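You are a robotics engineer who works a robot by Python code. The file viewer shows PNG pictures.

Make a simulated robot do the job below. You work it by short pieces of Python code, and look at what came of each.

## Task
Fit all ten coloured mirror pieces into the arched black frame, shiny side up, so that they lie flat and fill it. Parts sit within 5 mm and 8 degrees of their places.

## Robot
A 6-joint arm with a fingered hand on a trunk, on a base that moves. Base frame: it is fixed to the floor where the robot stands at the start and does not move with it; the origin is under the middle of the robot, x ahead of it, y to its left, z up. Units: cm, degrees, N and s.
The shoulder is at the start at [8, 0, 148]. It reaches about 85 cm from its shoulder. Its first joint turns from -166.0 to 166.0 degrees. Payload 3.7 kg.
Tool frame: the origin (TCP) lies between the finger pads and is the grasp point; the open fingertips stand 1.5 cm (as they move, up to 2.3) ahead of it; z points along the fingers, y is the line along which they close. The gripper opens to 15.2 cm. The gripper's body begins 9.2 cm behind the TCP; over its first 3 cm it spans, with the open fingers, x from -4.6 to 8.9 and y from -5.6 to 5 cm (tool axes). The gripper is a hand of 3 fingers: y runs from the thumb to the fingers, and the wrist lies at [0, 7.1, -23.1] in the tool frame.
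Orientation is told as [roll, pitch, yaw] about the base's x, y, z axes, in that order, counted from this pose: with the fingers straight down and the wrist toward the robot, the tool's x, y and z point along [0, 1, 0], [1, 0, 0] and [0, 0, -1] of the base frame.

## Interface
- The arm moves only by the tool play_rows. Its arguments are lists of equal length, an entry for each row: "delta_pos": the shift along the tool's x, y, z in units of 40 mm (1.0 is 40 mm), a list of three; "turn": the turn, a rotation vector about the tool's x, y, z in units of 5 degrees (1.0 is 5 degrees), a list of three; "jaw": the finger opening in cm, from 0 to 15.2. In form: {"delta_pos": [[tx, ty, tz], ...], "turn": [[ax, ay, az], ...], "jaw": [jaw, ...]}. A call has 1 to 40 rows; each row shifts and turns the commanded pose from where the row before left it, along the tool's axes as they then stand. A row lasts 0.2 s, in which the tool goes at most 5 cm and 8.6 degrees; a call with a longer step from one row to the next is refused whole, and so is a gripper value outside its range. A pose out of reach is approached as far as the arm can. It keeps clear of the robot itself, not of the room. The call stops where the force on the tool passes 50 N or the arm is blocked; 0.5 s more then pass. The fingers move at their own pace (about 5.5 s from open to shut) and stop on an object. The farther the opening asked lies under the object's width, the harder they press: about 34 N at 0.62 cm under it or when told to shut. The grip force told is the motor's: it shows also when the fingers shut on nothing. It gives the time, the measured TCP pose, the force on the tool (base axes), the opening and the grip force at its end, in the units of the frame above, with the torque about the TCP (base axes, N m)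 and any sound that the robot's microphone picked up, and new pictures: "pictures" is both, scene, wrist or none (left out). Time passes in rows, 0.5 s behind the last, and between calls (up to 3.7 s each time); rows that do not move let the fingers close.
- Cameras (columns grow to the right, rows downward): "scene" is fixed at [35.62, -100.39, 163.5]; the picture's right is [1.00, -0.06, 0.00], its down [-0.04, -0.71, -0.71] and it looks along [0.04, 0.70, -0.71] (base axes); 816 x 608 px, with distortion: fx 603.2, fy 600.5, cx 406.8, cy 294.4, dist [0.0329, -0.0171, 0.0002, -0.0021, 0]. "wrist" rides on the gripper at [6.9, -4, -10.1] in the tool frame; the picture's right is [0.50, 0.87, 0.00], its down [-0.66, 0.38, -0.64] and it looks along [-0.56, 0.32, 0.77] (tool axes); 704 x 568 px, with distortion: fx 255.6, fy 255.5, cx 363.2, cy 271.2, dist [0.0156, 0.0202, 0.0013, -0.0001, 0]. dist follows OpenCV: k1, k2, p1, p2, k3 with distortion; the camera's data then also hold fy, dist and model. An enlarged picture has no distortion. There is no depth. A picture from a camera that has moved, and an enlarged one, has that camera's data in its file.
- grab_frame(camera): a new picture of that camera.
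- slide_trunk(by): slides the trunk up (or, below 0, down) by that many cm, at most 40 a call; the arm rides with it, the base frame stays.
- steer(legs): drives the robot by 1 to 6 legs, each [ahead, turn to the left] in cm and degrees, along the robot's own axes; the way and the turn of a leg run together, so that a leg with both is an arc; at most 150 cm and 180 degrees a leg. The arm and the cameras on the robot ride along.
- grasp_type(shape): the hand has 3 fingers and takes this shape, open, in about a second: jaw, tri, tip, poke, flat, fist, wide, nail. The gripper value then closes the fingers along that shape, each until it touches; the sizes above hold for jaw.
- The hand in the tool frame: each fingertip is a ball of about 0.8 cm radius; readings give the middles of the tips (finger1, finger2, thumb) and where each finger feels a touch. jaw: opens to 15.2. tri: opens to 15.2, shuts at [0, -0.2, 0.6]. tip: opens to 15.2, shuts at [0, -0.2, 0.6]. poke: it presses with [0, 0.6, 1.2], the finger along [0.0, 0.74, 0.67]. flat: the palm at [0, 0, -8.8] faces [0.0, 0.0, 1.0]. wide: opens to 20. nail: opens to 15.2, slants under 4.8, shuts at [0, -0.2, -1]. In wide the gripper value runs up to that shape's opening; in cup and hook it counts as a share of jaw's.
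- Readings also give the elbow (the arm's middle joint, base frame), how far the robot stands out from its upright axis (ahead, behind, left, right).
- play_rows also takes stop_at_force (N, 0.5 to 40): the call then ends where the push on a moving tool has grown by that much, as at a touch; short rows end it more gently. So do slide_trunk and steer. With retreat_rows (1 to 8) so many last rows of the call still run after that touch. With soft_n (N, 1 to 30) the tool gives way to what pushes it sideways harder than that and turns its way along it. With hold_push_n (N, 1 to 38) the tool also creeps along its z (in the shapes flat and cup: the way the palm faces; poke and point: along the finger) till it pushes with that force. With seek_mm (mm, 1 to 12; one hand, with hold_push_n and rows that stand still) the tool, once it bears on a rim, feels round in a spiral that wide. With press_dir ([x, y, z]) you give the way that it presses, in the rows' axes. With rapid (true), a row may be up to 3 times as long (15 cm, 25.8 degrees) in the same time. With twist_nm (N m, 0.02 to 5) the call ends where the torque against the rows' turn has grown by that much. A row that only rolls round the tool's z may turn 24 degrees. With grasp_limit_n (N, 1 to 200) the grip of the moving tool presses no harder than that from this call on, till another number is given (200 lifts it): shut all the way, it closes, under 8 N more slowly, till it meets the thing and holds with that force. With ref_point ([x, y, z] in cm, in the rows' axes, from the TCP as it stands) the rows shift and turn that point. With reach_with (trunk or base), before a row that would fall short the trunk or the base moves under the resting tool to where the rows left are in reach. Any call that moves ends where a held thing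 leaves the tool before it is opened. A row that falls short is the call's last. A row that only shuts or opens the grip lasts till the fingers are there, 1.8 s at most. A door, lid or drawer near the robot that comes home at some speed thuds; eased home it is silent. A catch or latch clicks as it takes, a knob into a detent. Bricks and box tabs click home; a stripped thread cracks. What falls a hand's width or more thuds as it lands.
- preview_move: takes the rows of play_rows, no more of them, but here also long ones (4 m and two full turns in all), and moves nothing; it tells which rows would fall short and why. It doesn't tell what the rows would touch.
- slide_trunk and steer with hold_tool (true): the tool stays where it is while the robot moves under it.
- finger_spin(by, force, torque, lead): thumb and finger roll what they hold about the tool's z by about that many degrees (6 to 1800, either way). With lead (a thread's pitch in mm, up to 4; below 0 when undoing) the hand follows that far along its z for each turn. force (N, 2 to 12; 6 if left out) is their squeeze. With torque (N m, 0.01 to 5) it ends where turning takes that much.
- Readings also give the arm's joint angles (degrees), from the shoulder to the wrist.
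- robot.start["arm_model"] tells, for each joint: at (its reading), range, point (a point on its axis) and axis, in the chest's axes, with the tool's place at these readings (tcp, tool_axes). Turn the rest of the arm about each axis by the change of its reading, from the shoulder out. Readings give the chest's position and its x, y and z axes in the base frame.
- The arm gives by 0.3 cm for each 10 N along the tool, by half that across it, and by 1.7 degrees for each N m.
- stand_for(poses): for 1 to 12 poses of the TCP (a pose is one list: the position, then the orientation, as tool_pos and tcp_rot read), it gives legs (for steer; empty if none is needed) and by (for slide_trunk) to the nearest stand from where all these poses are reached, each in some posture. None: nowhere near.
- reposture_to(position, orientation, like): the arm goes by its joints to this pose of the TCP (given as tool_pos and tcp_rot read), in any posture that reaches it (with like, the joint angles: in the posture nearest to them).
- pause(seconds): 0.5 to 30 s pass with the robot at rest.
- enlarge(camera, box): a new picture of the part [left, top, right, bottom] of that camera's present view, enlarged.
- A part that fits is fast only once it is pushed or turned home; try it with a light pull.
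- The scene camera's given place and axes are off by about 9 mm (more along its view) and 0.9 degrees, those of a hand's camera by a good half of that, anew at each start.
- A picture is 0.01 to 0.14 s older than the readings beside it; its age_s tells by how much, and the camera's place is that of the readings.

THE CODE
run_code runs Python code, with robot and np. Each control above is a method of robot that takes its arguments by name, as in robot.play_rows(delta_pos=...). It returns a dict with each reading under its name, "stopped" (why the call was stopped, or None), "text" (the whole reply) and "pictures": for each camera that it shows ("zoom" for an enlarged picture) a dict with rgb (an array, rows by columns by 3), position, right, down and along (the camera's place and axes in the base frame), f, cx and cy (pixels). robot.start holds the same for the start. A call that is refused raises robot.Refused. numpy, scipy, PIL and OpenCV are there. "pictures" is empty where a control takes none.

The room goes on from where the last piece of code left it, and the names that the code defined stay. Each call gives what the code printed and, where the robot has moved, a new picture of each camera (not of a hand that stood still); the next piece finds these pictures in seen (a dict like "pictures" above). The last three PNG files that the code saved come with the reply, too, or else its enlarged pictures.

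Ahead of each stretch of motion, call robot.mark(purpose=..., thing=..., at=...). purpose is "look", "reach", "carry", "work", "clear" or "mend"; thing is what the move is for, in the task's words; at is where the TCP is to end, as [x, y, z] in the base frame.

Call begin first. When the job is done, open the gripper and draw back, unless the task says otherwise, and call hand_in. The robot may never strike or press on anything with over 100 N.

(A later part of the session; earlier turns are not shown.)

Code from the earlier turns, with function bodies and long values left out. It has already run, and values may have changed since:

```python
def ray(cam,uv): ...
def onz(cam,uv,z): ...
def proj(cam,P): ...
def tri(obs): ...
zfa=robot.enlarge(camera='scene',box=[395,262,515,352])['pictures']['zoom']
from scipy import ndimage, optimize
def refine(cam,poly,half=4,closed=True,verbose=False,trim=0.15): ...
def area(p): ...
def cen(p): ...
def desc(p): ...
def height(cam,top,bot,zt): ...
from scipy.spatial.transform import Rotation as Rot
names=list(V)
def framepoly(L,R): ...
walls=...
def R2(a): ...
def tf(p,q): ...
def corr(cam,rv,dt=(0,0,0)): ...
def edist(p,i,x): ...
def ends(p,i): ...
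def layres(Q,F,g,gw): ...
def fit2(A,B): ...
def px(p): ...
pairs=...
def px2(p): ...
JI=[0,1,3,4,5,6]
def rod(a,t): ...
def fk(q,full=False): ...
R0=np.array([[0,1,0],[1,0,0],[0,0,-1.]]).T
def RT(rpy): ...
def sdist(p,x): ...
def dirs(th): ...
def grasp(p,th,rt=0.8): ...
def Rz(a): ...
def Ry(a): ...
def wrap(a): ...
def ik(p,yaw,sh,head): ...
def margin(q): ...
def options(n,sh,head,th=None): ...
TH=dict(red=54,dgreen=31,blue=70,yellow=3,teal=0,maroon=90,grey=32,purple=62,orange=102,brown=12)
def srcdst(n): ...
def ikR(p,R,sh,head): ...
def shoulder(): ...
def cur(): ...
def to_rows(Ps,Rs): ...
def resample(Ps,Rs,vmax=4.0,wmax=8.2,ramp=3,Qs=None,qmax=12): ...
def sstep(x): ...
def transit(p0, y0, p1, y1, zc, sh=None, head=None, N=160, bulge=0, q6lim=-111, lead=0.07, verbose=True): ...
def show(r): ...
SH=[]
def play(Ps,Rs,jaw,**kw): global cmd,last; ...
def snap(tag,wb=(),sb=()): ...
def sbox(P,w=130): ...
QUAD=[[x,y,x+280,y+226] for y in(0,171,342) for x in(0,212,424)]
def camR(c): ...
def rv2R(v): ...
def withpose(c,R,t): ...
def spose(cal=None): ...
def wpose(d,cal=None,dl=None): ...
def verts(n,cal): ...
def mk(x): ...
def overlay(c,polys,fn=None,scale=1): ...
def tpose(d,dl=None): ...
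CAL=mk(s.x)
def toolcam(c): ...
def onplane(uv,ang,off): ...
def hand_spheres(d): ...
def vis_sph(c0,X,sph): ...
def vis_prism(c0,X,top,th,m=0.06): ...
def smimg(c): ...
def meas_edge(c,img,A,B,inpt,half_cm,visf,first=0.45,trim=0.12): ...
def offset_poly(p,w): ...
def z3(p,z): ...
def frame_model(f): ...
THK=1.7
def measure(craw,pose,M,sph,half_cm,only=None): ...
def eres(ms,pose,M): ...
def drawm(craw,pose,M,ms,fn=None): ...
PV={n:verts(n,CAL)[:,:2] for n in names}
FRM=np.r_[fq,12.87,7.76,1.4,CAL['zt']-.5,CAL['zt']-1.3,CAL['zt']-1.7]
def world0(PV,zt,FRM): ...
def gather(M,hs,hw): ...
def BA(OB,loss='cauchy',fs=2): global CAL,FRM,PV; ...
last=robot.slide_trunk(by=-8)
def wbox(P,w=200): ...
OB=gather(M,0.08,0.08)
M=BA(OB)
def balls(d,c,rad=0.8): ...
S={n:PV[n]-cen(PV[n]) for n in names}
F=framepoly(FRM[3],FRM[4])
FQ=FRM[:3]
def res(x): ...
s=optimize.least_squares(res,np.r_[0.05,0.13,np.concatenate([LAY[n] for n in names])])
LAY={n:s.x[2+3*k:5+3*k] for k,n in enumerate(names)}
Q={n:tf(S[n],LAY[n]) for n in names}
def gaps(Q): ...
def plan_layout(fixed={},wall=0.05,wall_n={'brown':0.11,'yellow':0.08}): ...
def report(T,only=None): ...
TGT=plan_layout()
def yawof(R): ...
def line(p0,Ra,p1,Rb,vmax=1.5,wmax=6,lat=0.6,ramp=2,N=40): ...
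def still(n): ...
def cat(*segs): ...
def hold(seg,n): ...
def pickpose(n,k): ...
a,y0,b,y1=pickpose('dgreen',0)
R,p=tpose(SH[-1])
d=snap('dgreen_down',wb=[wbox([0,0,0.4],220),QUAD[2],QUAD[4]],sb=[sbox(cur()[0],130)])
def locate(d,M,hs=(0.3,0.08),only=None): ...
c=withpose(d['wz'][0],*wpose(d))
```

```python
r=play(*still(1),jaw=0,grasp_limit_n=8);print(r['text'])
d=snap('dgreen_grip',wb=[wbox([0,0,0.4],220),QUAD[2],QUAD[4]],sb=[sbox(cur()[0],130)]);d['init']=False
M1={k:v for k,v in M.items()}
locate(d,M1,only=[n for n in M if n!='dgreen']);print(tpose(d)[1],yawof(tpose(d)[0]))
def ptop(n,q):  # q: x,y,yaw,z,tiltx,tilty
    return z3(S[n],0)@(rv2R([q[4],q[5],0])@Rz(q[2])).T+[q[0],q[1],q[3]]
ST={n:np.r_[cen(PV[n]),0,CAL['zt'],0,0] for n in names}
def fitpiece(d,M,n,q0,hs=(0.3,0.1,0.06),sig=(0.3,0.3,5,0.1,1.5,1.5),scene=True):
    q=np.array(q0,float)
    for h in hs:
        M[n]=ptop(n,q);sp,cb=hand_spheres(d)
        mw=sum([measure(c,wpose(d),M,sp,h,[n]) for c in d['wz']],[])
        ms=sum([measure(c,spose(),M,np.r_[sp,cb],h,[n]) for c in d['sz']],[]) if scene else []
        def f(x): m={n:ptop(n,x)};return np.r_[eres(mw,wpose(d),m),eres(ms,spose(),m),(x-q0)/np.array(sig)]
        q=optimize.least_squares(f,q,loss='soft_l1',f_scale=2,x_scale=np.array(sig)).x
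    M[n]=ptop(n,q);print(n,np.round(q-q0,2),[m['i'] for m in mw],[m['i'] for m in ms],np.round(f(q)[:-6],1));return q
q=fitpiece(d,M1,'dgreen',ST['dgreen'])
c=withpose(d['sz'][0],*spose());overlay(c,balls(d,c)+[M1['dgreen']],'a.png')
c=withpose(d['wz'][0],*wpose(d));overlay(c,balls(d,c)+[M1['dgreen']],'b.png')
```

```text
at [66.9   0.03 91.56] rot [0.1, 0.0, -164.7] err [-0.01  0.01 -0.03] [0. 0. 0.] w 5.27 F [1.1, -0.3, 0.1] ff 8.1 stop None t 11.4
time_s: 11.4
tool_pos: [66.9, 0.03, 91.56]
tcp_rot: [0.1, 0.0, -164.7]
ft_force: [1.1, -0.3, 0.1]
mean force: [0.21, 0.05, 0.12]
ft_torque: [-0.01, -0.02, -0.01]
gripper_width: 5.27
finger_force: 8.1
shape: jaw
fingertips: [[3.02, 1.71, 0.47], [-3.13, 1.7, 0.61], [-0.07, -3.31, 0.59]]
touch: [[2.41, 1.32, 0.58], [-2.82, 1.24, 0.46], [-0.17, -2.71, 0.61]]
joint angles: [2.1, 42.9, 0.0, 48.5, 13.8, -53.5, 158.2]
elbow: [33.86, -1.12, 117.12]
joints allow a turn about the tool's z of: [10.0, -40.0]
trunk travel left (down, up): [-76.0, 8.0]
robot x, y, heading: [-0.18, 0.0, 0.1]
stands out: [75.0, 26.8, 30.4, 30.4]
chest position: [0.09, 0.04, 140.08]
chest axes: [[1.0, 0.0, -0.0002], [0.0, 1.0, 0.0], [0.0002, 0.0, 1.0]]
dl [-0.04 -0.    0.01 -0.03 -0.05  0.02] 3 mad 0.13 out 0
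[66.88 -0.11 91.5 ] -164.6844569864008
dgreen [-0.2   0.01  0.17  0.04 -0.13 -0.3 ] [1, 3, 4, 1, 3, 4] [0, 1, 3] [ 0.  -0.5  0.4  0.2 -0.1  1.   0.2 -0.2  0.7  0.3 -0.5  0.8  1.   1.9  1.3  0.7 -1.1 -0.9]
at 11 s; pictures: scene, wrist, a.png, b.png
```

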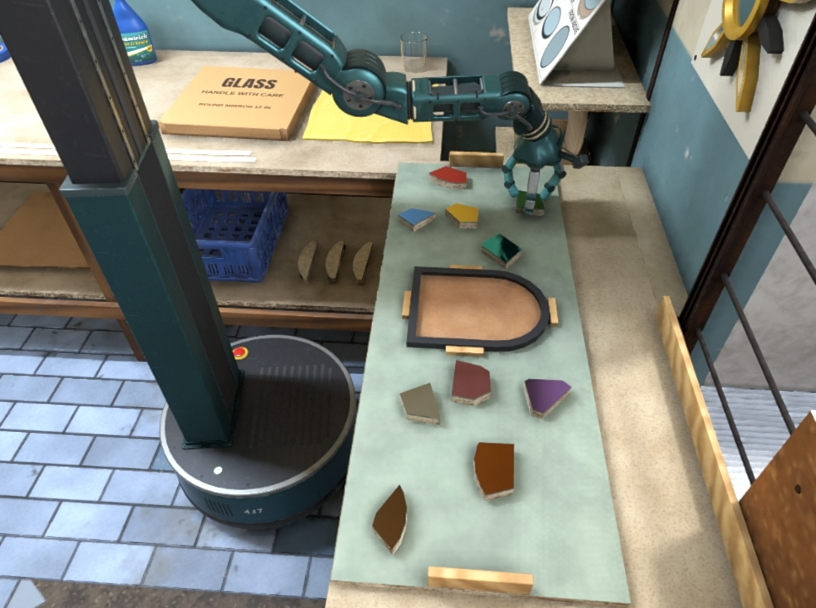

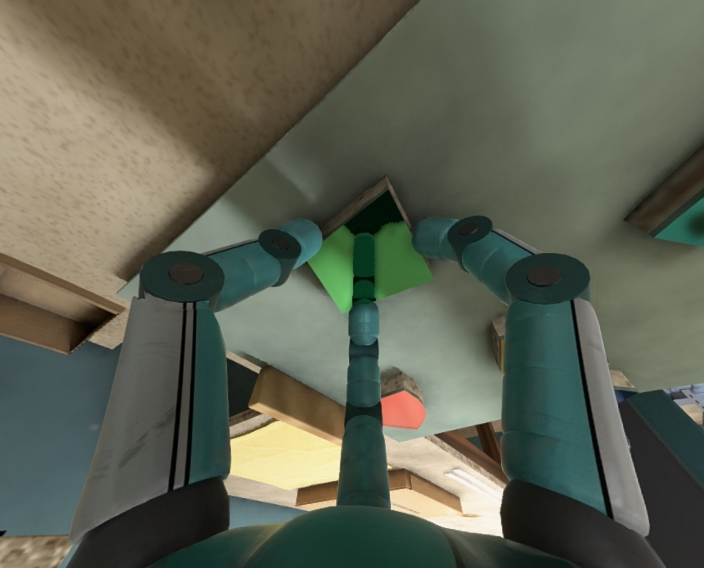

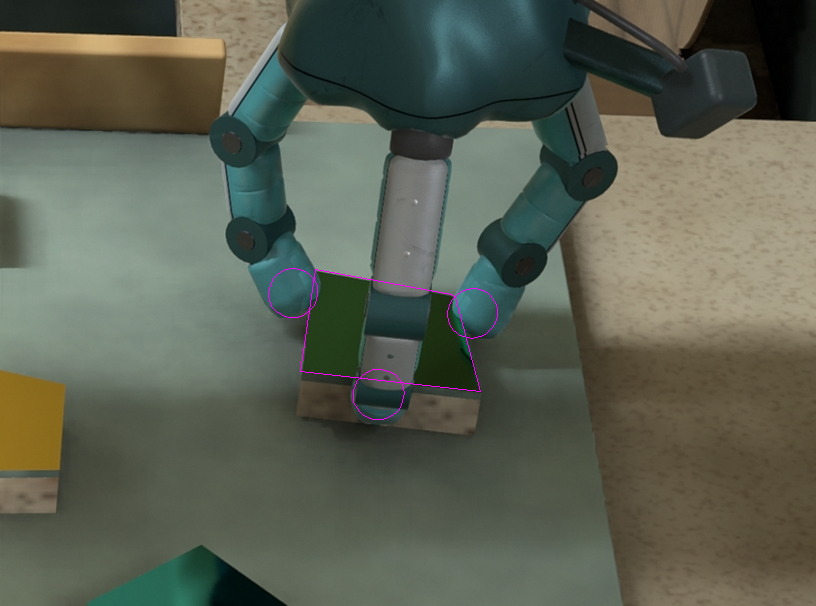

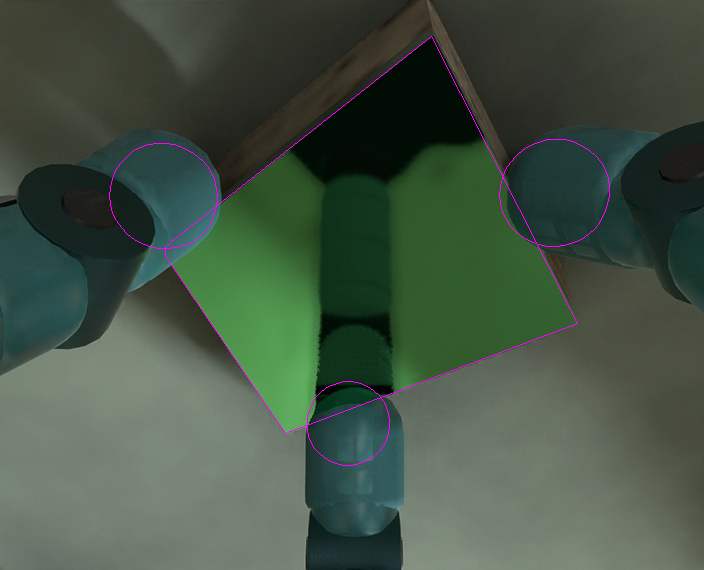

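```python
def q2T(q): return rv2R([q[4],q[5],0])@Rz(q[2]),np.array([q[0],q[1],q[3]])
def T2q(R,p):
    ax=np.cross([0,0,1],R[:,2]);sn=np.linalg.norm(ax);rv=ax/(sn+1e-12)*np.degrees(np.arcsin(sn));Y=rv2R(rv).T@R
    return np.array([p[0],p[1],np.degrees(np.arctan2(Y[1,0],Y[0,0])),p[2],rv[0],rv[1]])
def inhand(d,q): R,p=tpose(d);Rq,pq=q2T(q);return R.T@Rq,R.T@(pq-p)
def held(d,H): R,p=tpose(d);return T2q(R@H[0],p+R@H[1])
def toolfor(H,q): Rq,pq=q2T(q);R=Rq@H[0].T;return pq-R@H[1],R
def f2w(t,z,off=(0,0)): return np.r_[tf(np.array(t[:2])+off,FRM[:3]),t[2]+FRM[2],z,0,0]
def w2f(q): return np.r_[(q[:2]-FRM[:2])@R2(FRM[2]),q[2]-FRM[2]]
ZP=FRM[7]+THK
H=inhand(d,q);print(H[1])
robot.mark(purpose='carry',thing='dark green mirror piece',at=np.round(toolfor(H,f2w(TGT['dgreen'],ZP))[0],1).tolist())
p1,R1=toolfor(H,f2w(TGT['dgreen'],ZP+1.8,(0.15,0.15)))
R,p=tpose(d)
def retarget(seg,Ra,Rb):
    Ps,Rs=seg;ea=Rot.from_matrix(Ra@Rs[0].T).as_rotvec();eb=Rot.from_matrix(Rb@Rs[-1].T).as_rotvec();s=np.linspace(0,1,len(Ps))
    return Ps,np.array([Rot.from_rotvec(ea*(1-t)+eb*t).as_matrix()@R_ for t,R_ in zip(s,Rs)])
seg=retarget(transit(p,yawof(R),p1,yawof(R1),96.5),R,R1);print(seg[0])
r=play(*seg,jaw=0);print(r.get('touch'),r['fingertips'])
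WB=[wbox([0,0,0.4],220)]+QUAD[:6]
FB_=[[395,255,515,345],[450,255,570,345]]
d=snap('dgreen_hover',wb=WB,sb=[sbox(cur()[0],130)]);d['init']=False
M['dgreen']=ptop('dgreen',held(d,H))
locate(d,M,only=[n for n in M if n!='dgreen']);print(tpose(d)[1]-p1,Rot.from_matrix(tpose(d)[0]@R1.T).as_rotvec(degrees=True))
q=fitpiece(d,M,'dgreen',held(d,H));print(q,w2f(q)-TGT['dgreen'])
drawm(d['sz'][0],spose(),M,[],'a.png');drawm(d['wz'][0],wpose(d),M,[],'b.png')
```

```text
[0.29 0.08 0.3 ]
turn 7 tilt 0 ends 0.0 0.0 rows 14 
 qmin [  2.34  27.99   0.    48.6   13.02 -95.2  113.81] 
 qmax [ 50.58  42.81   0.    87.23  38.09 -53.58 159.69]
[[ 66.88  -0.11  91.5 ]
 [ 66.88  -0.11  92.74]
 [ 66.52  -0.63  95.02]
 [ 64.57  -3.43  96.34]
 [ 62.44  -6.48  96.5 ]
 [ 60.31  -9.53  96.5 ]
 [ 58.18 -12.58  96.5 ]
 [ 56.05 -15.63  96.5 ]
 [ 53.92 -18.69  96.5 ]
 [ 51.79 -21.74  96.5 ]
 [ 49.66 -24.79  96.5 ]
 [ 47.53 -27.84  96.44]
 [ 45.42 -30.87  95.99]
 [ 44.15 -32.69  94.96]
 [ 44.02 -32.87  93.77]]
at [ 43.91 -32.66  93.67] rot [-0.4, -0.4, -157.4] err [-0.11  0.21 -0.1 ] [ 0.15  0.23 -0.17] w 5.27 F [-0.1, 0.1, 0.0] ff 8.0 stop None t 14.7
[[2.53, 1.41, 0.43], [-2.82, 1.24, 0.58], [-0.15, -2.89, 0.6]] [[3.02, 1.71, 0.47], [-3.13, 1.7, 0.61], [-0.07, -3.31, 0.59]]
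dl [ 0.1  -0.05  0.03 -0.01  0.06 -0.05] 36 mad 0.57 out 0
[-0.04  0.2   0.03] [ 0.16  0.25 -0.12]
dgreen [-0.01  0.02  0.    0.   -0.13  0.2 ] [1, 3, 4, 1, 1, 3, 4, 4] [0, 1, 3, 4] [ 0.4 -0.1  0.4 -0.6 -1.   0.8 -0.  -0.5  0.4  0.2  0.7 -0.4 -1.2  0.7  2.9 -0.9  0.8  0.9  0.9  0.1  0.2  1.   0.4  0.9]
[ 44.01 -32.95   7.5   93.51   0.03   0.45] [ 0.07  0.36 -0.12]
at 15 s; pictures: scene, wrist, a.png, b.png
```

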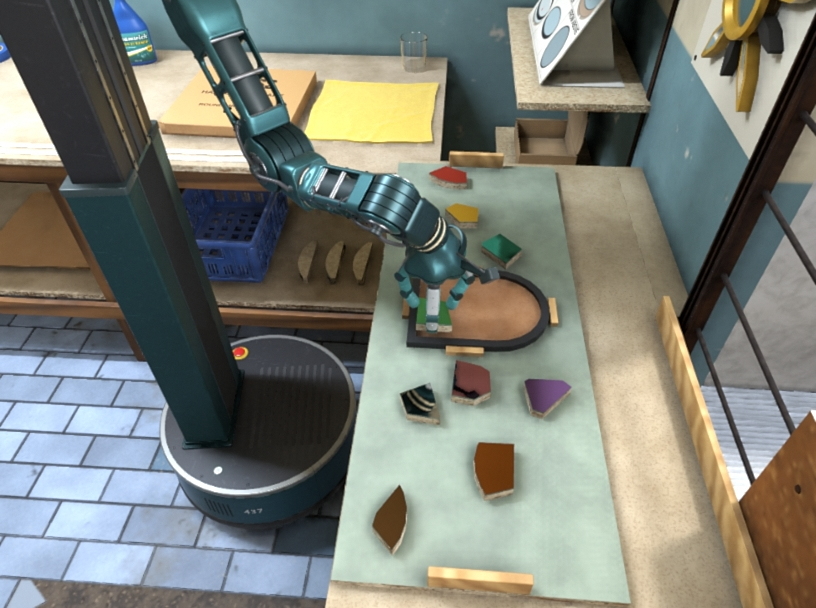

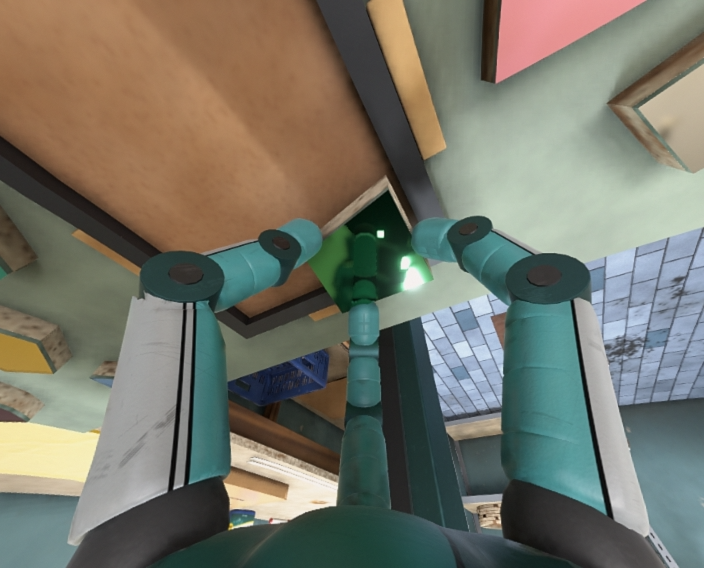

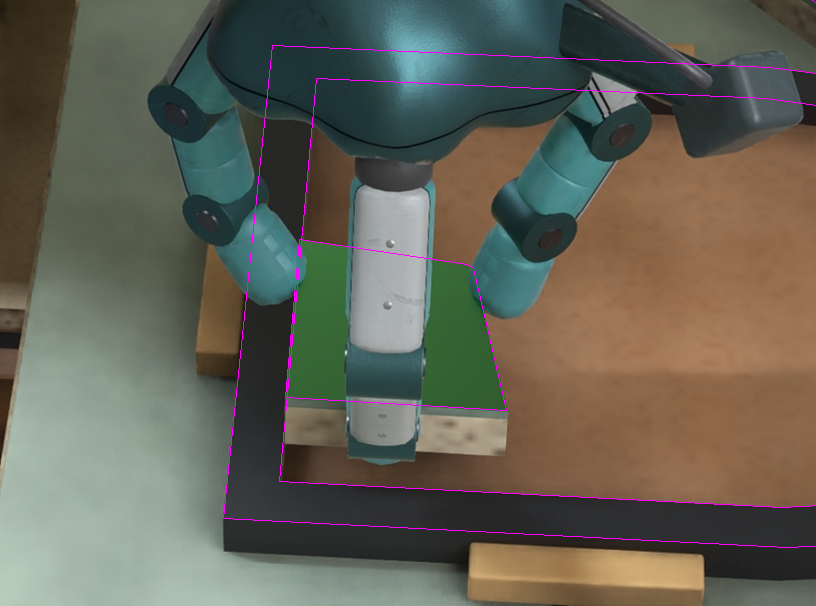

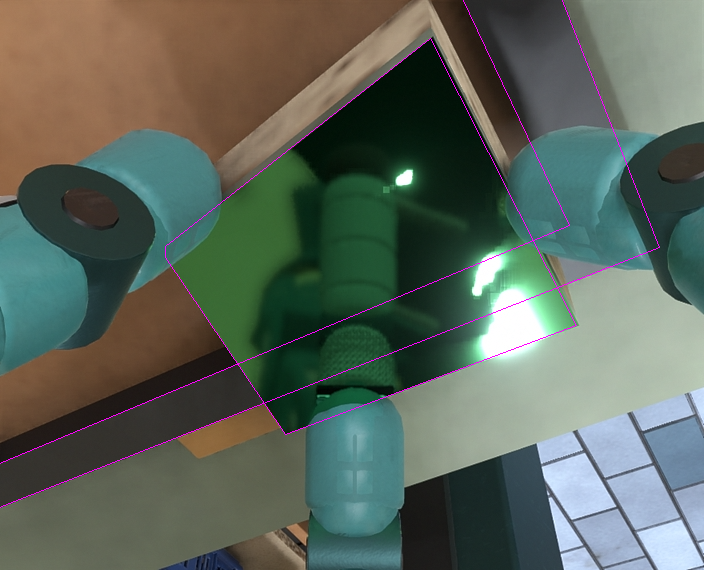

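```python
def look(n,tag,H,img=True,hs=(0.3,0.1,0.06),sig=(0.1,0.1,2,0.05,0.7,0.7)):
    d=snap(n+'_'+tag,wb=WB,sb=[sbox(cur()[0],130)]);d['init']=False
    M[n]=ptop(n,held(d,H))
    locate(d,M,only=[m for m in M if m!=n])
    q=fitpiece(d,M,n,held(d,H),hs=hs,sig=sig);e=w2f(q)-TGT[n];e[2]=wrap(e[2])
    print('tool',tpose(d)[1],'piece-target',e,'above seat %.2f'%(q[3]-ZP),'tilt',q[4:])
    if img:
        mm={m:M[m] for m in M if m[0]!='F' or m=='Fi'};drawm(d['sz'][0],spose(),mm,[],'a.png');drawm(d['wz'][0],wpose(d),mm,[],'b.png')
    return d,q,inhand(d,q)
d,q,H=look('dgreen','hover',H,img=False)
R,p=tpose(d)
pa,Ra=toolfor(H,f2w(TGT['dgreen'],ZP+0.6,(0.12,0.12)));pb,Rb=toolfor(H,f2w(TGT['dgreen'],ZP+0.12))
seg=cat(line(p,R,pa,Ra,vmax=0.5,ramp=1),line(pa,Ra,pb,Rb,vmax=0.25,ramp=1,lat=0.8))
r=play(*seg,jaw=0,stop_at_force=4);print(r.get('touch'),r['fingertips'])
d,q,H=look('dgreen','low',H)
```

```text
dl [ 0.1  -0.05  0.03 -0.01  0.06 -0.05] 36 mad 0.57 out 0
dgreen [-0.01  0.02 -0.    0.   -0.12  0.2 ] [1, 3, 4, 1, 1, 3, 4, 4] [0, 1, 3, 4] [ 0.3 -0.1  0.4 -0.6 -1.   0.7 -0.  -0.5  0.4  0.2  0.7 -0.4 -1.2  0.7  3.  -0.9  0.7  0.9  0.9  0.1  0.1  1.   0.4  0.9]
tool [ 43.99 -32.67  93.81] piece-target [ 0.07  0.36 -0.12] above seat 1.83 tilt [0.04 0.45]
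at [ 43.71 -33.13  92.09] rot [-0.2, 0.0, -157.3] err [-0.16 -0.11 -0.  ] [-0.   -0.02 -0.07] w 5.27 F [-0.1, 0.0, -0.7] ff 8.3 stop None t 16.3
[[2.48, 1.37, 0.57], [-2.89, 1.27, 0.61], [-0.21, -2.79, 0.61]] [[3.02, 1.71, 0.47], [-3.13, 1.7, 0.61], [-0.07, -3.31, 0.59]]
dl [-0.1  -0.1  -0.02  0.05  0.07  0.01] 21 mad 0.46 out 0
dgreen [-0.01  0.01 -0.01 -0.01  0.02  0.07] [1, 3, 4, 1, 1, 3, 4] [0, 1, 3, 4] [ 0.4 -0.1  0.8 -0.2 -0.9  1.4 -0.1 -0.5  0.4  0.1  0.9 -0.  -1.1  1.4  1.7  1.3  1.   0.4 -0.1 -0.1  0.7  0.5]
tool [ 43.83 -33.02  92.09] piece-target [-0.04  0.   -0.13] above seat 0.11 tilt [-0.02 -0.01]
at 16 s; pictures: scene, wrist, a.png, b.png
```

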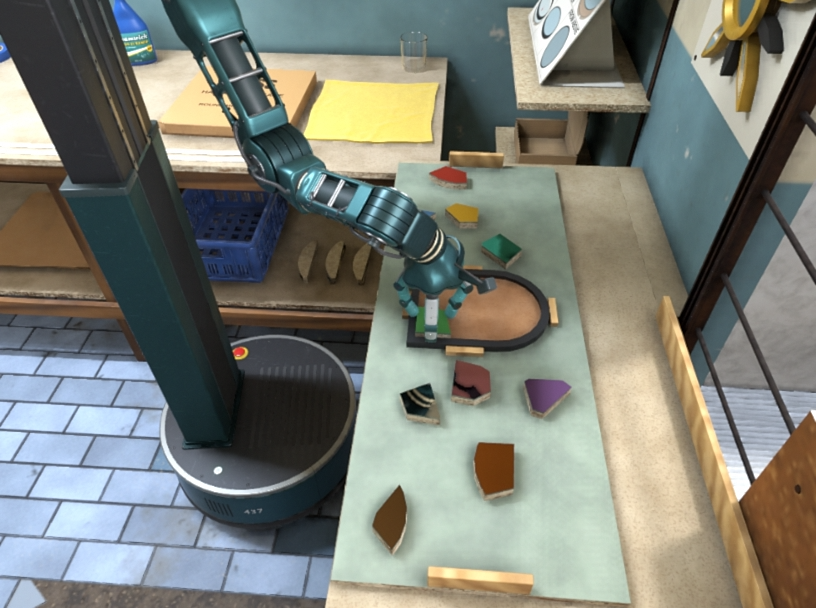

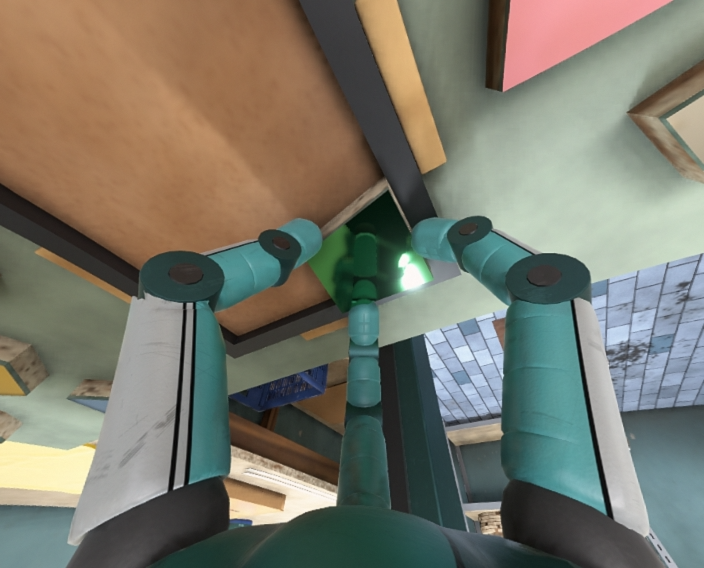

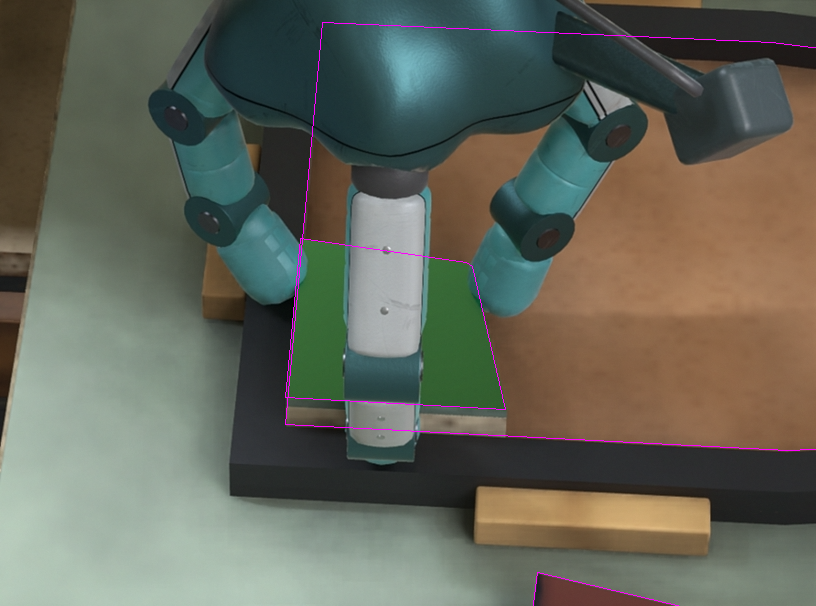

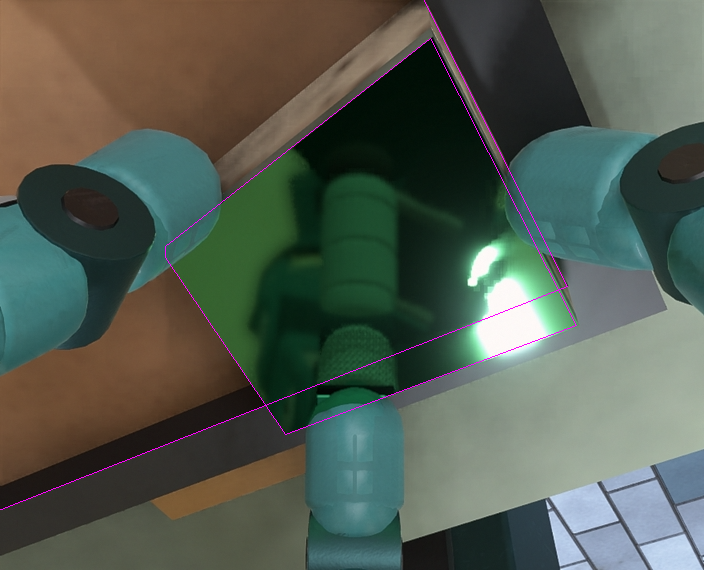

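```python
label=dict(red='red',dgreen='dark green',blue='blue',yellow='yellow',teal='teal',maroon='dark pink',grey='grey',purple='purple',orange='orange',brown='brown')
label={k:v+' mirror piece' for k,v in label.items()}
placed=[]
def release(n,d,down=0.0,extra=1.2,up=2.5):
    R,p=tpose(d);w=last['gripper_width']+extra;p1=p-[0,0,down];p2=p1+[0,0,up]
    robot.mark(purpose='clear',thing=label[n],at=np.round(p2,1).tolist())
    s0=(np.array([p,p1,p1]),np.array([R]*3)) if down>0.02 else (np.array([p1]),np.array([R]))
    seg=cat(hold(s0,2),line(p1,R,p2,R,vmax=1.5))
    J=[0]*(len(s0[0])-1);J+=[w]*(len(seg[0])-1-len(J))
    return play(*seg,jaw=J)
def survey(d=None,ns=None,hs=(0.25,0.1,0.06),sig=(0.3,0.3,5,0.05,0.3,0.3)):
    if d is None:
        d=snap('survey',wb=WB,sb=FB_);d['init']=False;locate(d,M,only=[m for m in M if m not in placed])
    for n in (ns or placed):
        q0=ST[n].copy();q0[3:]=[ZP,0,0];ST[n]=fitpiece(d,M,n,q0,hs=hs,sig=sig)
    report({n:w2f(ST[n]) for n in placed});return d
r=release('dgreen',d,down=0.1);print({k:r[k] for k in r if 'sound' in k or 'hear' in k})
ST['dgreen']=q;placed.append('dgreen');d=survey()
TH.update(red=24);GR={n:grasp(Q[n],TH[n],0.66)[0] for n in names}
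def opts(n,ths=None,dz=0):
    sh,head=shoulder();sh=sh+[0,0,dz];th0=TH[n]
    for th in (ths or [th0]):
        TH[n]=th;GR[n],info=grasp(Q[n],th,0.66);print(n,'th',th,'r %.2f'%GR[n][2],' '.join('e%d:%+.0f/%.1f'%i for i in info))
        for k in range(3):
            a,y0,b,y1=pickpose(n,k);qa=ik(np.r_[a,91.5],y0,sh,head);qb=ik(np.r_[b,92],y1,sh,head)
            if (qa is not None and qa[5]>-125) or (qb is not None and qb[5]>-125): print('   k',k,None if qa is None else np.round(qa[JI]),None if qb is None else np.round(qb[JI]))
        a,y0,b,y1=pickpose(n,0);T=a+(GR[n][2]+0.9)*dirs(y0+180)
        print('   clear at pick',np.round([min(sdist(M[m][:,:2],t)[0] for m in M if m!=n) for t in T],1),'at place',[min([(9,'')]+[(round(float(min(sdist(M[m][:,:2],b+(GR[n][2]+e)*dd)[0] for e in(0,0.6))),1),m) for m in placed]) for dd in dirs(y1+180)])
    TH[n]=th0;GR[n]=grasp(Q[n],th0,0.66)[0]
opts('teal',[0,2]);opts('red',[22,24,26]);opts('red',[24],-4);opts('teal',[0],-4);opts('yellow',[3,8]);opts('blue',[60,66,72],8)
```

```text
at [ 43.89 -33.22  94.5 ] rot [0.0, 0.1, -157.4] err [ 0.06 -0.2   0.01] [-0.1  -0.11 -0.05] w 6.54 F [-0.4, -0.3, -0.3] ff 0.1 stop None t 18.7
{}
dl [-0.05 -0.07 -0.08 -0.06  0.11 -0.1 ] 35 mad 0.68 out 0
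dgreen [ 0.05  0.01 -0.4  -0.04  0.13 -0.03] [1, 3, 4, 1, 1, 3, 4] [0, 1, 3, 4, 1] [ 0.2 -0.3  0.8  0.1 -0.9  1.2 -0.4 -0.5  0.1 -0.   0.8  0.2 -1.1  0.8  1.5  2.6  1.3 -0.1 -0.2  0.4  0.9  0.3  0.7  0.6]
gaps mm: dgreen/0 0.8 0.3, dgreen/1 1.0 0.4
off nominal mm/deg: {'dgreen': [-0.6, -0.4, -0.6]}
teal th 0 r 3.69 e3:-2/2.0 e0:-29/2.1 e2:+30/1.0
   k 0 None [ 44.  34.  67.  24. -68. 142.]
   k 1 [  9.  51.  32. -38. -95. -72.] None
   k 2 [ 19.  29.  74.  16. -66. 155.] [ 32.  51.  32. -40. -89. -81.]
   clear at pick [4.2 1.8 8.3] at place [(7.1, 'dgreen'), (2.3, 'dgreen'), (1.3, 'dgreen')]
teal th 2 r 3.69 e3:-4/1.8 e0:-31/2.0 e2:+28/1.2
   k 0 None [ 44.  34.  67.  25. -69. 140.]
   k 1 [  9.  50.  35. -39. -95. -75.] None
   k 2 [ 20.  29.  74.  18. -67. 153.] [ 32.  50.  35. -40. -89. -83.]
   clear at pick [4.3 1.8 8.4] at place [(7.2, 'dgreen'), (2.2, 'dgreen'), (1.4, 'dgreen')]
red th 22 r 3.72 e4:+29/0.7 e5:-30/1.7 e1:+31/0.5
   k 0 [ -19.   20.   89.  -31.  -84. -130.] None
   k 1 [ -3.  26.  80.  40. -97. 106.] None
   clear at pick [ 8.5 14.5  8.5] at place [(9, ''), (8.1, 'dgreen'), (9, '')]
red th 24 r 3.72 e4:+27/0.9 e5:-32/1.4 e1:+29/0.5
   k 0 [ -19.   20.   89.  -31.  -83. -132.] None
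   k 1 [ -3.  26.  80.  40. -98. 104.] None
   clear at pick [ 8.7 14.6  8.5] at place [(9, ''), (7.9, 'dgreen'), (9, '')]
red th 26 r 3.72 e4:+25/1.1 e5:-34/1.2 e1:+27/0.5
   k 0 [ -19.   20.   90.  -30.  -82. -133.] None
   k 1 [ -3.  26.  79.  40. -99. 103.] None
   clear at pick [ 9.  14.7  8.5] at place [(9, ''), (7.6, 'dgreen'), (9, '')]
red th 24 r 3.72 e4:+27/0.9 e5:-32/1.4 e1:+29/0.5
   k 0 [ -19.   22.   95.  -30.  -90. -136.] [ 41.  54.  35.  35. -69. 116.]
   k 1 [  -3.   27.   86.   41. -104.  110.] None
   clear at pick [ 8.7 14.6  8.5] at place [(9, ''), (7.9, 'dgreen'), (9, '')]
teal th 0 r 3.69 e3:-2/2.0 e0:-29/2.1 e2:+30/1.0
   k 0 None [ 44.  35.  74.  23. -75. 145.]
   k 1 [   9.   49.   46.  -39. -104.  -80.] None
   k 2 [ 19.  31.  80.  15. -74. 157.] [ 32.  49.  46. -40. -98. -88.]
   clear at pick [4.2 1.8 8.3] at place [(7.1, 'dgreen'), (2.3, 'dgreen'), (1.3, 'dgreen')]
yellow th 3 r 3.35 e2:-25/1.4 e4:-2/1.7 e1:+20/1.5
   k 0 [  14.   30.   72.   41. -108.   88.] [ 43.  20.  90.  24. -78. 144.]
   k 2 [   0.   17.   94.  -19.  -76. -151.] [  29.   31.   72.  -41. -104.  -94.]
   clear at pick [6.3 3.5 5.4] at place [(3.5, 'dgreen'), (5.1, 'dgreen'), (-1.1, 'dgreen')]
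yellow th 8 r 3.37 e2:-30/1.0 e4:-7/1.6 e1:+15/2.0
   k 0 [  13.   31.   71.   41. -110.   84.] [ 43.  21.  89.  26. -80. 139.]
   k 2 [   1.   17.   95.  -16.  -74. -156.] [  28.   30.   74.  -41. -102.  -98.]
   clear at pick [6.1 3.6 5.8] at place [(4.0, 'dgreen'), (5.1, 'dgreen'), (-1.1, 'dgreen')]
blue th 60 r 2.97 e3:+30/0.9 e0:-0/1.9 e1:+1/1.0
   k 0 [   4.   21.   70.  -10. -130.  -16.] [ 41.  24.  67.  40. -92.  88.]
   k 1 [  -3.    1.   98.  -33.  -76. -124.] [  28.   43.   31.  -14. -112.  -21.]
   k 2 [ 18.   6.  91.  40. -94.  98.] [  25.   14.   82.  -28.  -67. -132.]
   clear at pick [10.8  6.1  5.6] at place [(9, ''), (7.7, 'dgreen'), (5.2, 'dgreen')]
blue th 66 r 2.93 e3:+24/1.2 e0:-6/2.3 e1:-5/0.8
   k 0 [   3.   21.   71.  -14. -129.  -23.] [ 41.  25.  64.  40. -95.  83.]
   k 1 [  -2.   -0.   99.  -30.  -72. -130.] [  27.   41.   34.  -17. -112.  -27.]
   k 2 [ 18.   8.  89.  40. -97.  93.] [  26.   13.   83.  -25.  -64. -139.]
   clear at pick [10.7  5.6  5.8] at place [(9, ''), (7.3, 'dgreen'), (5.3, 'dgreen')]
blue th 72 r 2.92 e3:+18/1.6 e0:-12/2.7 e1:-11/0.6
   k 0 [   2.   21.   71.  -18. -128.  -29.] [ 41.  27.  61.  39. -98.  78.]
   k 1 [  -1.   -1.  100.  -27.  -69. -136.] [  27.   40.   37.  -21. -112.  -33.]
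   k 2 [  18.    9.   87.   40. -100.   88.] [  27.   12.   84.  -21.  -62. -147.]
   clear at pick [10.5  5.1  6.1] at place [(9, ''), (6.9, 'dgreen'), (5.5, 'dgreen')]
at 19 s; pictures: scene, wrist, 130_zoom.png, 131_zoom.png, 132_zoom.png
```

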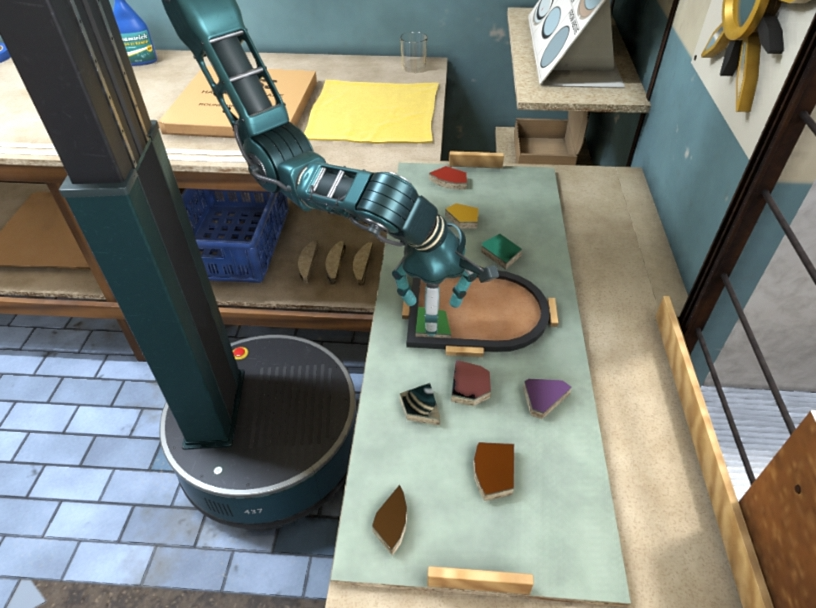

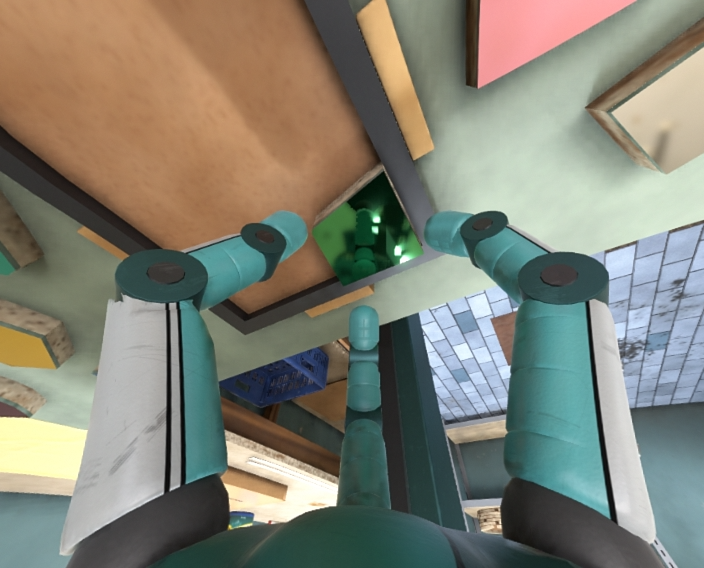

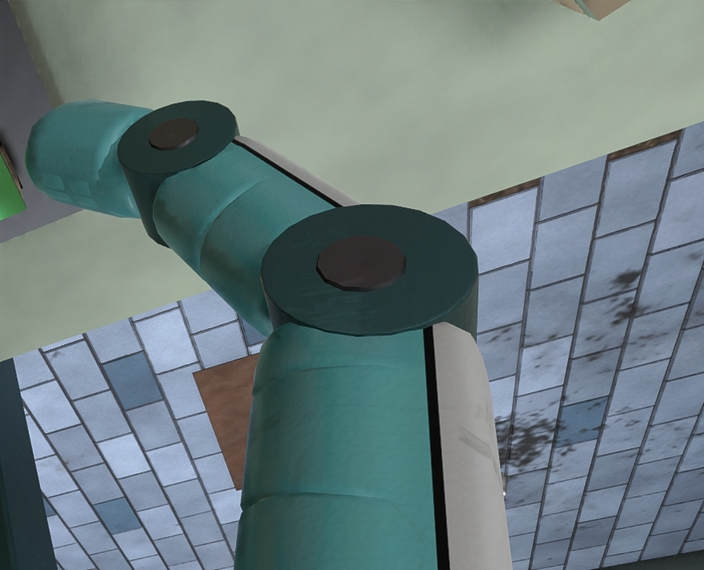

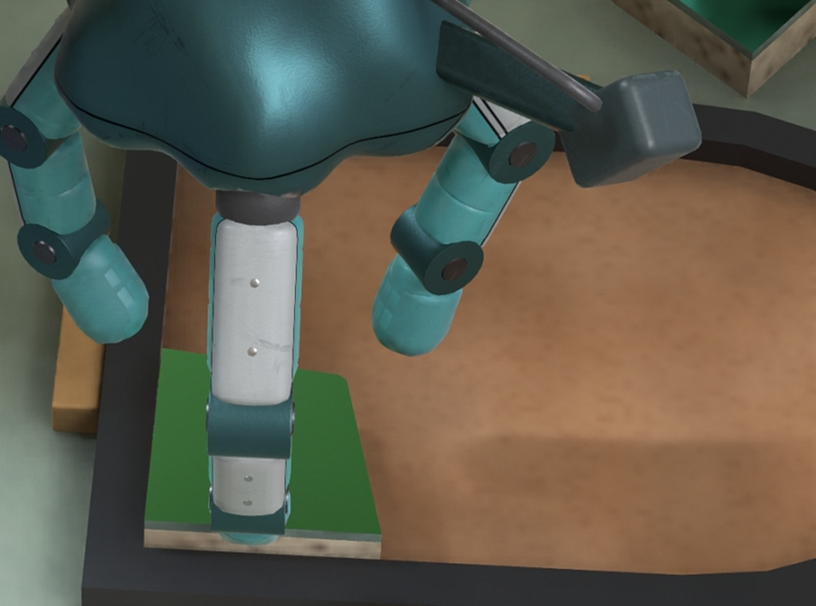

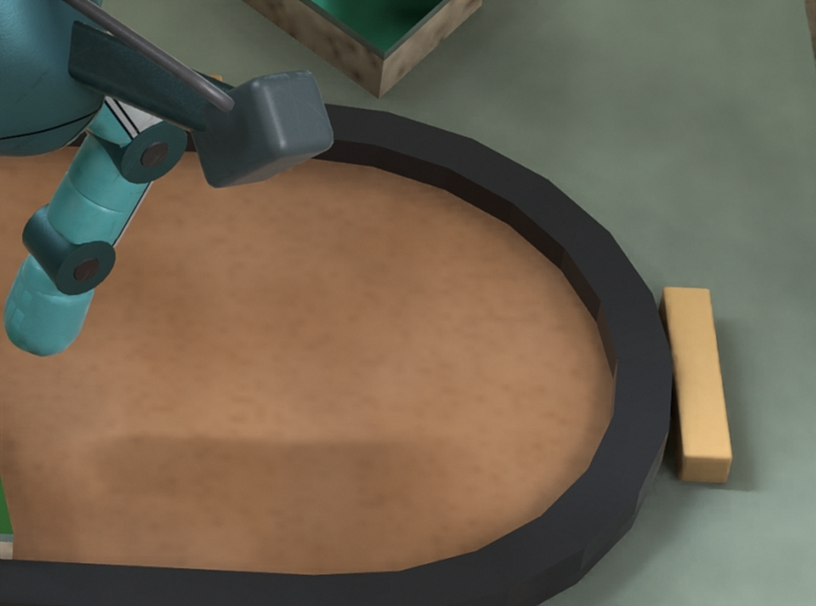

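```python
cl_=onz(withpose(zfa,*spose()),[(371,19),(590,27)],90.5)[:,:2];print('cleat far edge',(cl_-FRM[:2])@R2(FRM[2]))
TH['teal']=1;GR['teal']=grasp(Q['teal'],1,0.66)[0]
a,y0,b,y1=pickpose('teal',2)
for e in (0,0.8): print((a+(GR['teal'][2]+e)*dirs(y0+180)-FRM[:2])@R2(FRM[2]))
R,p=tpose(d)
seg=transit(p,yawof(R),np.r_[a,94.5],y0,96)
for bl in (0,3,6): seg2=transit(np.r_[a,91.5],y0,np.r_[b,94.5],y1,98,bulge=bl)
```

```text
cleat far edge [[-7.96 10.29]
 [-2.01 10.36]]
[[ 5.11 16.2 ]
 [-1.01 18.05]
 [ 0.45 11.82]]
[[ 5.89 16.39]
 [-1.56 18.63]
 [ 0.22 11.06]]
turn -17 tilt 0 ends 0.0 0.0 rows 9 
 qmin [ 19.56  27.99   0.    77.97  16.33 -94.77 114.39] 
 qmax [ 50.85  30.66   0.    86.1   38.13 -72.38 155.59]
turn 228 tilt 48 ends 0.0 0.0 rows 35 
 qmin [  19.56   21.14    0.     42.49  -40.63 -110.99  -88.5 ] 
 qmax [ 33.64  49.06   0.    97.04  42.62 -66.67 155.42]
turn 228 tilt 44 ends 0.0 0.0 rows 35 
 qmin [  19.56   28.12    0.     42.49  -40.32 -111.64  -88.47] 
 qmax [ 32.92  49.06   0.    86.77  41.39 -66.67 155.42]
turn 228 tilt 18 ends 0.0 0.0 rows 32 
 qmin [  19.56   29.42    0.     24.54  -40.21 -109.45  -88.45] 
 qmax [ 31.87  61.58   0.    79.56  40.67 -66.67 155.42]
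at 19 s; pictures: none, as the robot has not moved
```

```python
def best_transit(p0,y0,p1,y1,zc,bulges=(0,2,3,4,4.5,5,6,7,8,9,10,12,14,16,18)):
    best=None;sh,head=shoulder()
    for bl in bulges:
        try: seg=transit(p0,y0,p1,y1,zc,bulge=bl,verbose=False,N=100)
        except AssertionError: continue
        Qs=[ikR(p,R,sh,head) for p,R in zip(*seg)]
        if any(q is None for q in Qs): continue
        Qs=np.array(Qs);tilt=np.degrees(np.arccos(np.clip(-seg[1][:,2,2],-1,1))).max()
        cost=tilt*0.5+bl+len(seg[0])+3*max(0,min(34,Qs[0,3],Qs[-1,3])-Qs[:,3].min())
        if best is None or cost<best[0]: best=(cost,seg,bl,tilt,Qs)
        if tilt<1: break
    print('bulge',best[2],'tilt %.0f'%best[3],'rows',len(best[1][0])-1,'q',np.round(best[4].min(0)[JI]),np.round(best[4].max(0)[JI]));return best[1]
def run(seg,jaw):
    n=len(seg[0])-1;parts=[(0,n)] if n<=40 else [(0,n//2),(n//2,n)]
    for i,j in parts:
        s=(seg[0][i:j+1],seg[1][i:j+1])
        if len(parts)>1: s=resample(*s,ramp=2)
        dp,tn=to_rows(*s);t=robot.preview_move(delta_pos=dp,turn=tn,jaw=[float(jaw)]*len(dp))['text']
        assert t.startswith('every row is in reach'),t
        r=play(*s,jaw=jaw);assert r['stopped'] is None,r['text']
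    return r
def reach(n,k,d,zc=96,zpre=94.3):
    a,y0,b,y1=pickpose(n,k);R,p=tpose(d);w=2*(GR[n][2]-0.8)+1.6
    robot.mark(purpose='reach',thing=label[n],at=np.round(np.r_[a,91.5],1).tolist())
    run(retarget(best_transit(p,yawof(R),np.r_[a,zpre],y0,zc),R,Rz(y0)@R0),w)
def grip(n,k,zg=91.52):
    a,y0,b,y1=pickpose(n,k);w=2*(GR[n][2]-0.8)+1.6
    d=snap(n+'_pre',wb=[wbox([0,0,3],220)]+QUAD[:6],sb=[]);d['init']=False;locate(d,M);R,p=tpose(d)
    seg=hold(line(p,R,np.r_[a,zg],Rz(y0)@R0,vmax=1.2),3);nr=len(seg[0])-1
    r=play(*seg,jaw=[w]*(nr-1)+[0]);print(r.get('touch'),r['fingertips'])
    d=snap(n+'_grip',wb=WB,sb=[sbox(cur()[0],130)]);d['init']=False
    locate(d,M,only=[m for m in M if m!=n]);print('tool off',tpose(d)[1]-np.r_[a,zg])
    q=fitpiece(d,M,n,ST[n],sig=(0.3,0.3,5,0.05,0.7,0.7));H=inhand(d,q);print('in hand',H[1])
    mm={n:M[n]};drawm(d['sz'][0],spose(),mm,[],'a.png');drawm(d['wz'][0],wpose(d),mm,[],'b.png')
    return d,q,H
reach('teal',2,d);d,q,H=grip('teal',2)
```

```text
bulge 0 tilt 0 rows 9 q [ 20.  28.  78.  16. -95. 114.] [ 51.  31.  86.  38. -72. 155.]
at [ 58.43 -14.77  94.2 ] rot [0.1, -0.1, -174.5] err [-0.13 -0.09 -0.1 ] [-0.11  0.09  0.28] w 7.33 F [-0.4, -0.1, -1.2] ff 0.0 stop None t 20.9
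dl [-0.11  0.24  0.13 -0.05 -0.02  0.06] 36 mad 0.68 out 0
at [ 58.5  -14.56  91.48] rot [-0.1, 0.2, -174.8] err [-0.06  0.12 -0.04] [ 0.12 -0.19 -0.02] w 5.64 F [0.8, -0.6, 0.3] ff 8.3 stop None t 23.4
[[2.88, 1.24, 0.59], [-2.66, 1.47, 0.56], [0.34, -2.99, 0.52]] [[3.16, 1.9, 0.54], [-3.07, 1.74, 0.65], [0.02, -3.47, 0.61]]
dl [-0.04  0.03  0.06 -0.01  0.12 -0.05] 12 mad 0.54 out 0
tool off [ 0.01  0.12 -0.03]
teal [-0.   -0.05  0.16  0.02  0.18  0.3 ] [0, 1, 2, 3, 4, 0, 1, 0, 0, 1, 2, 3, 4, 0, 1] [0, 1, 2, 3] [-0.3  0.3  0.1 -0.  -1.2 -0.4 -0.2  0.3  0.3 -0.2 -0.2  0.  -0.5 -0.5 -0.1 -0.  -0.4 -0.1  0.1 -0.  -0.7 -0.1 -0.1  0.4  0.2 -0.4 -0.  -0.4 -0.1  0.1 -1.5
  0.1  0.6  0.2  0.4  0.8 -0.4 -1.3]
in hand [ 0.36 -0.03  0.31]
at 23 s; pictures: scene, wrist, a.png, b.png
```

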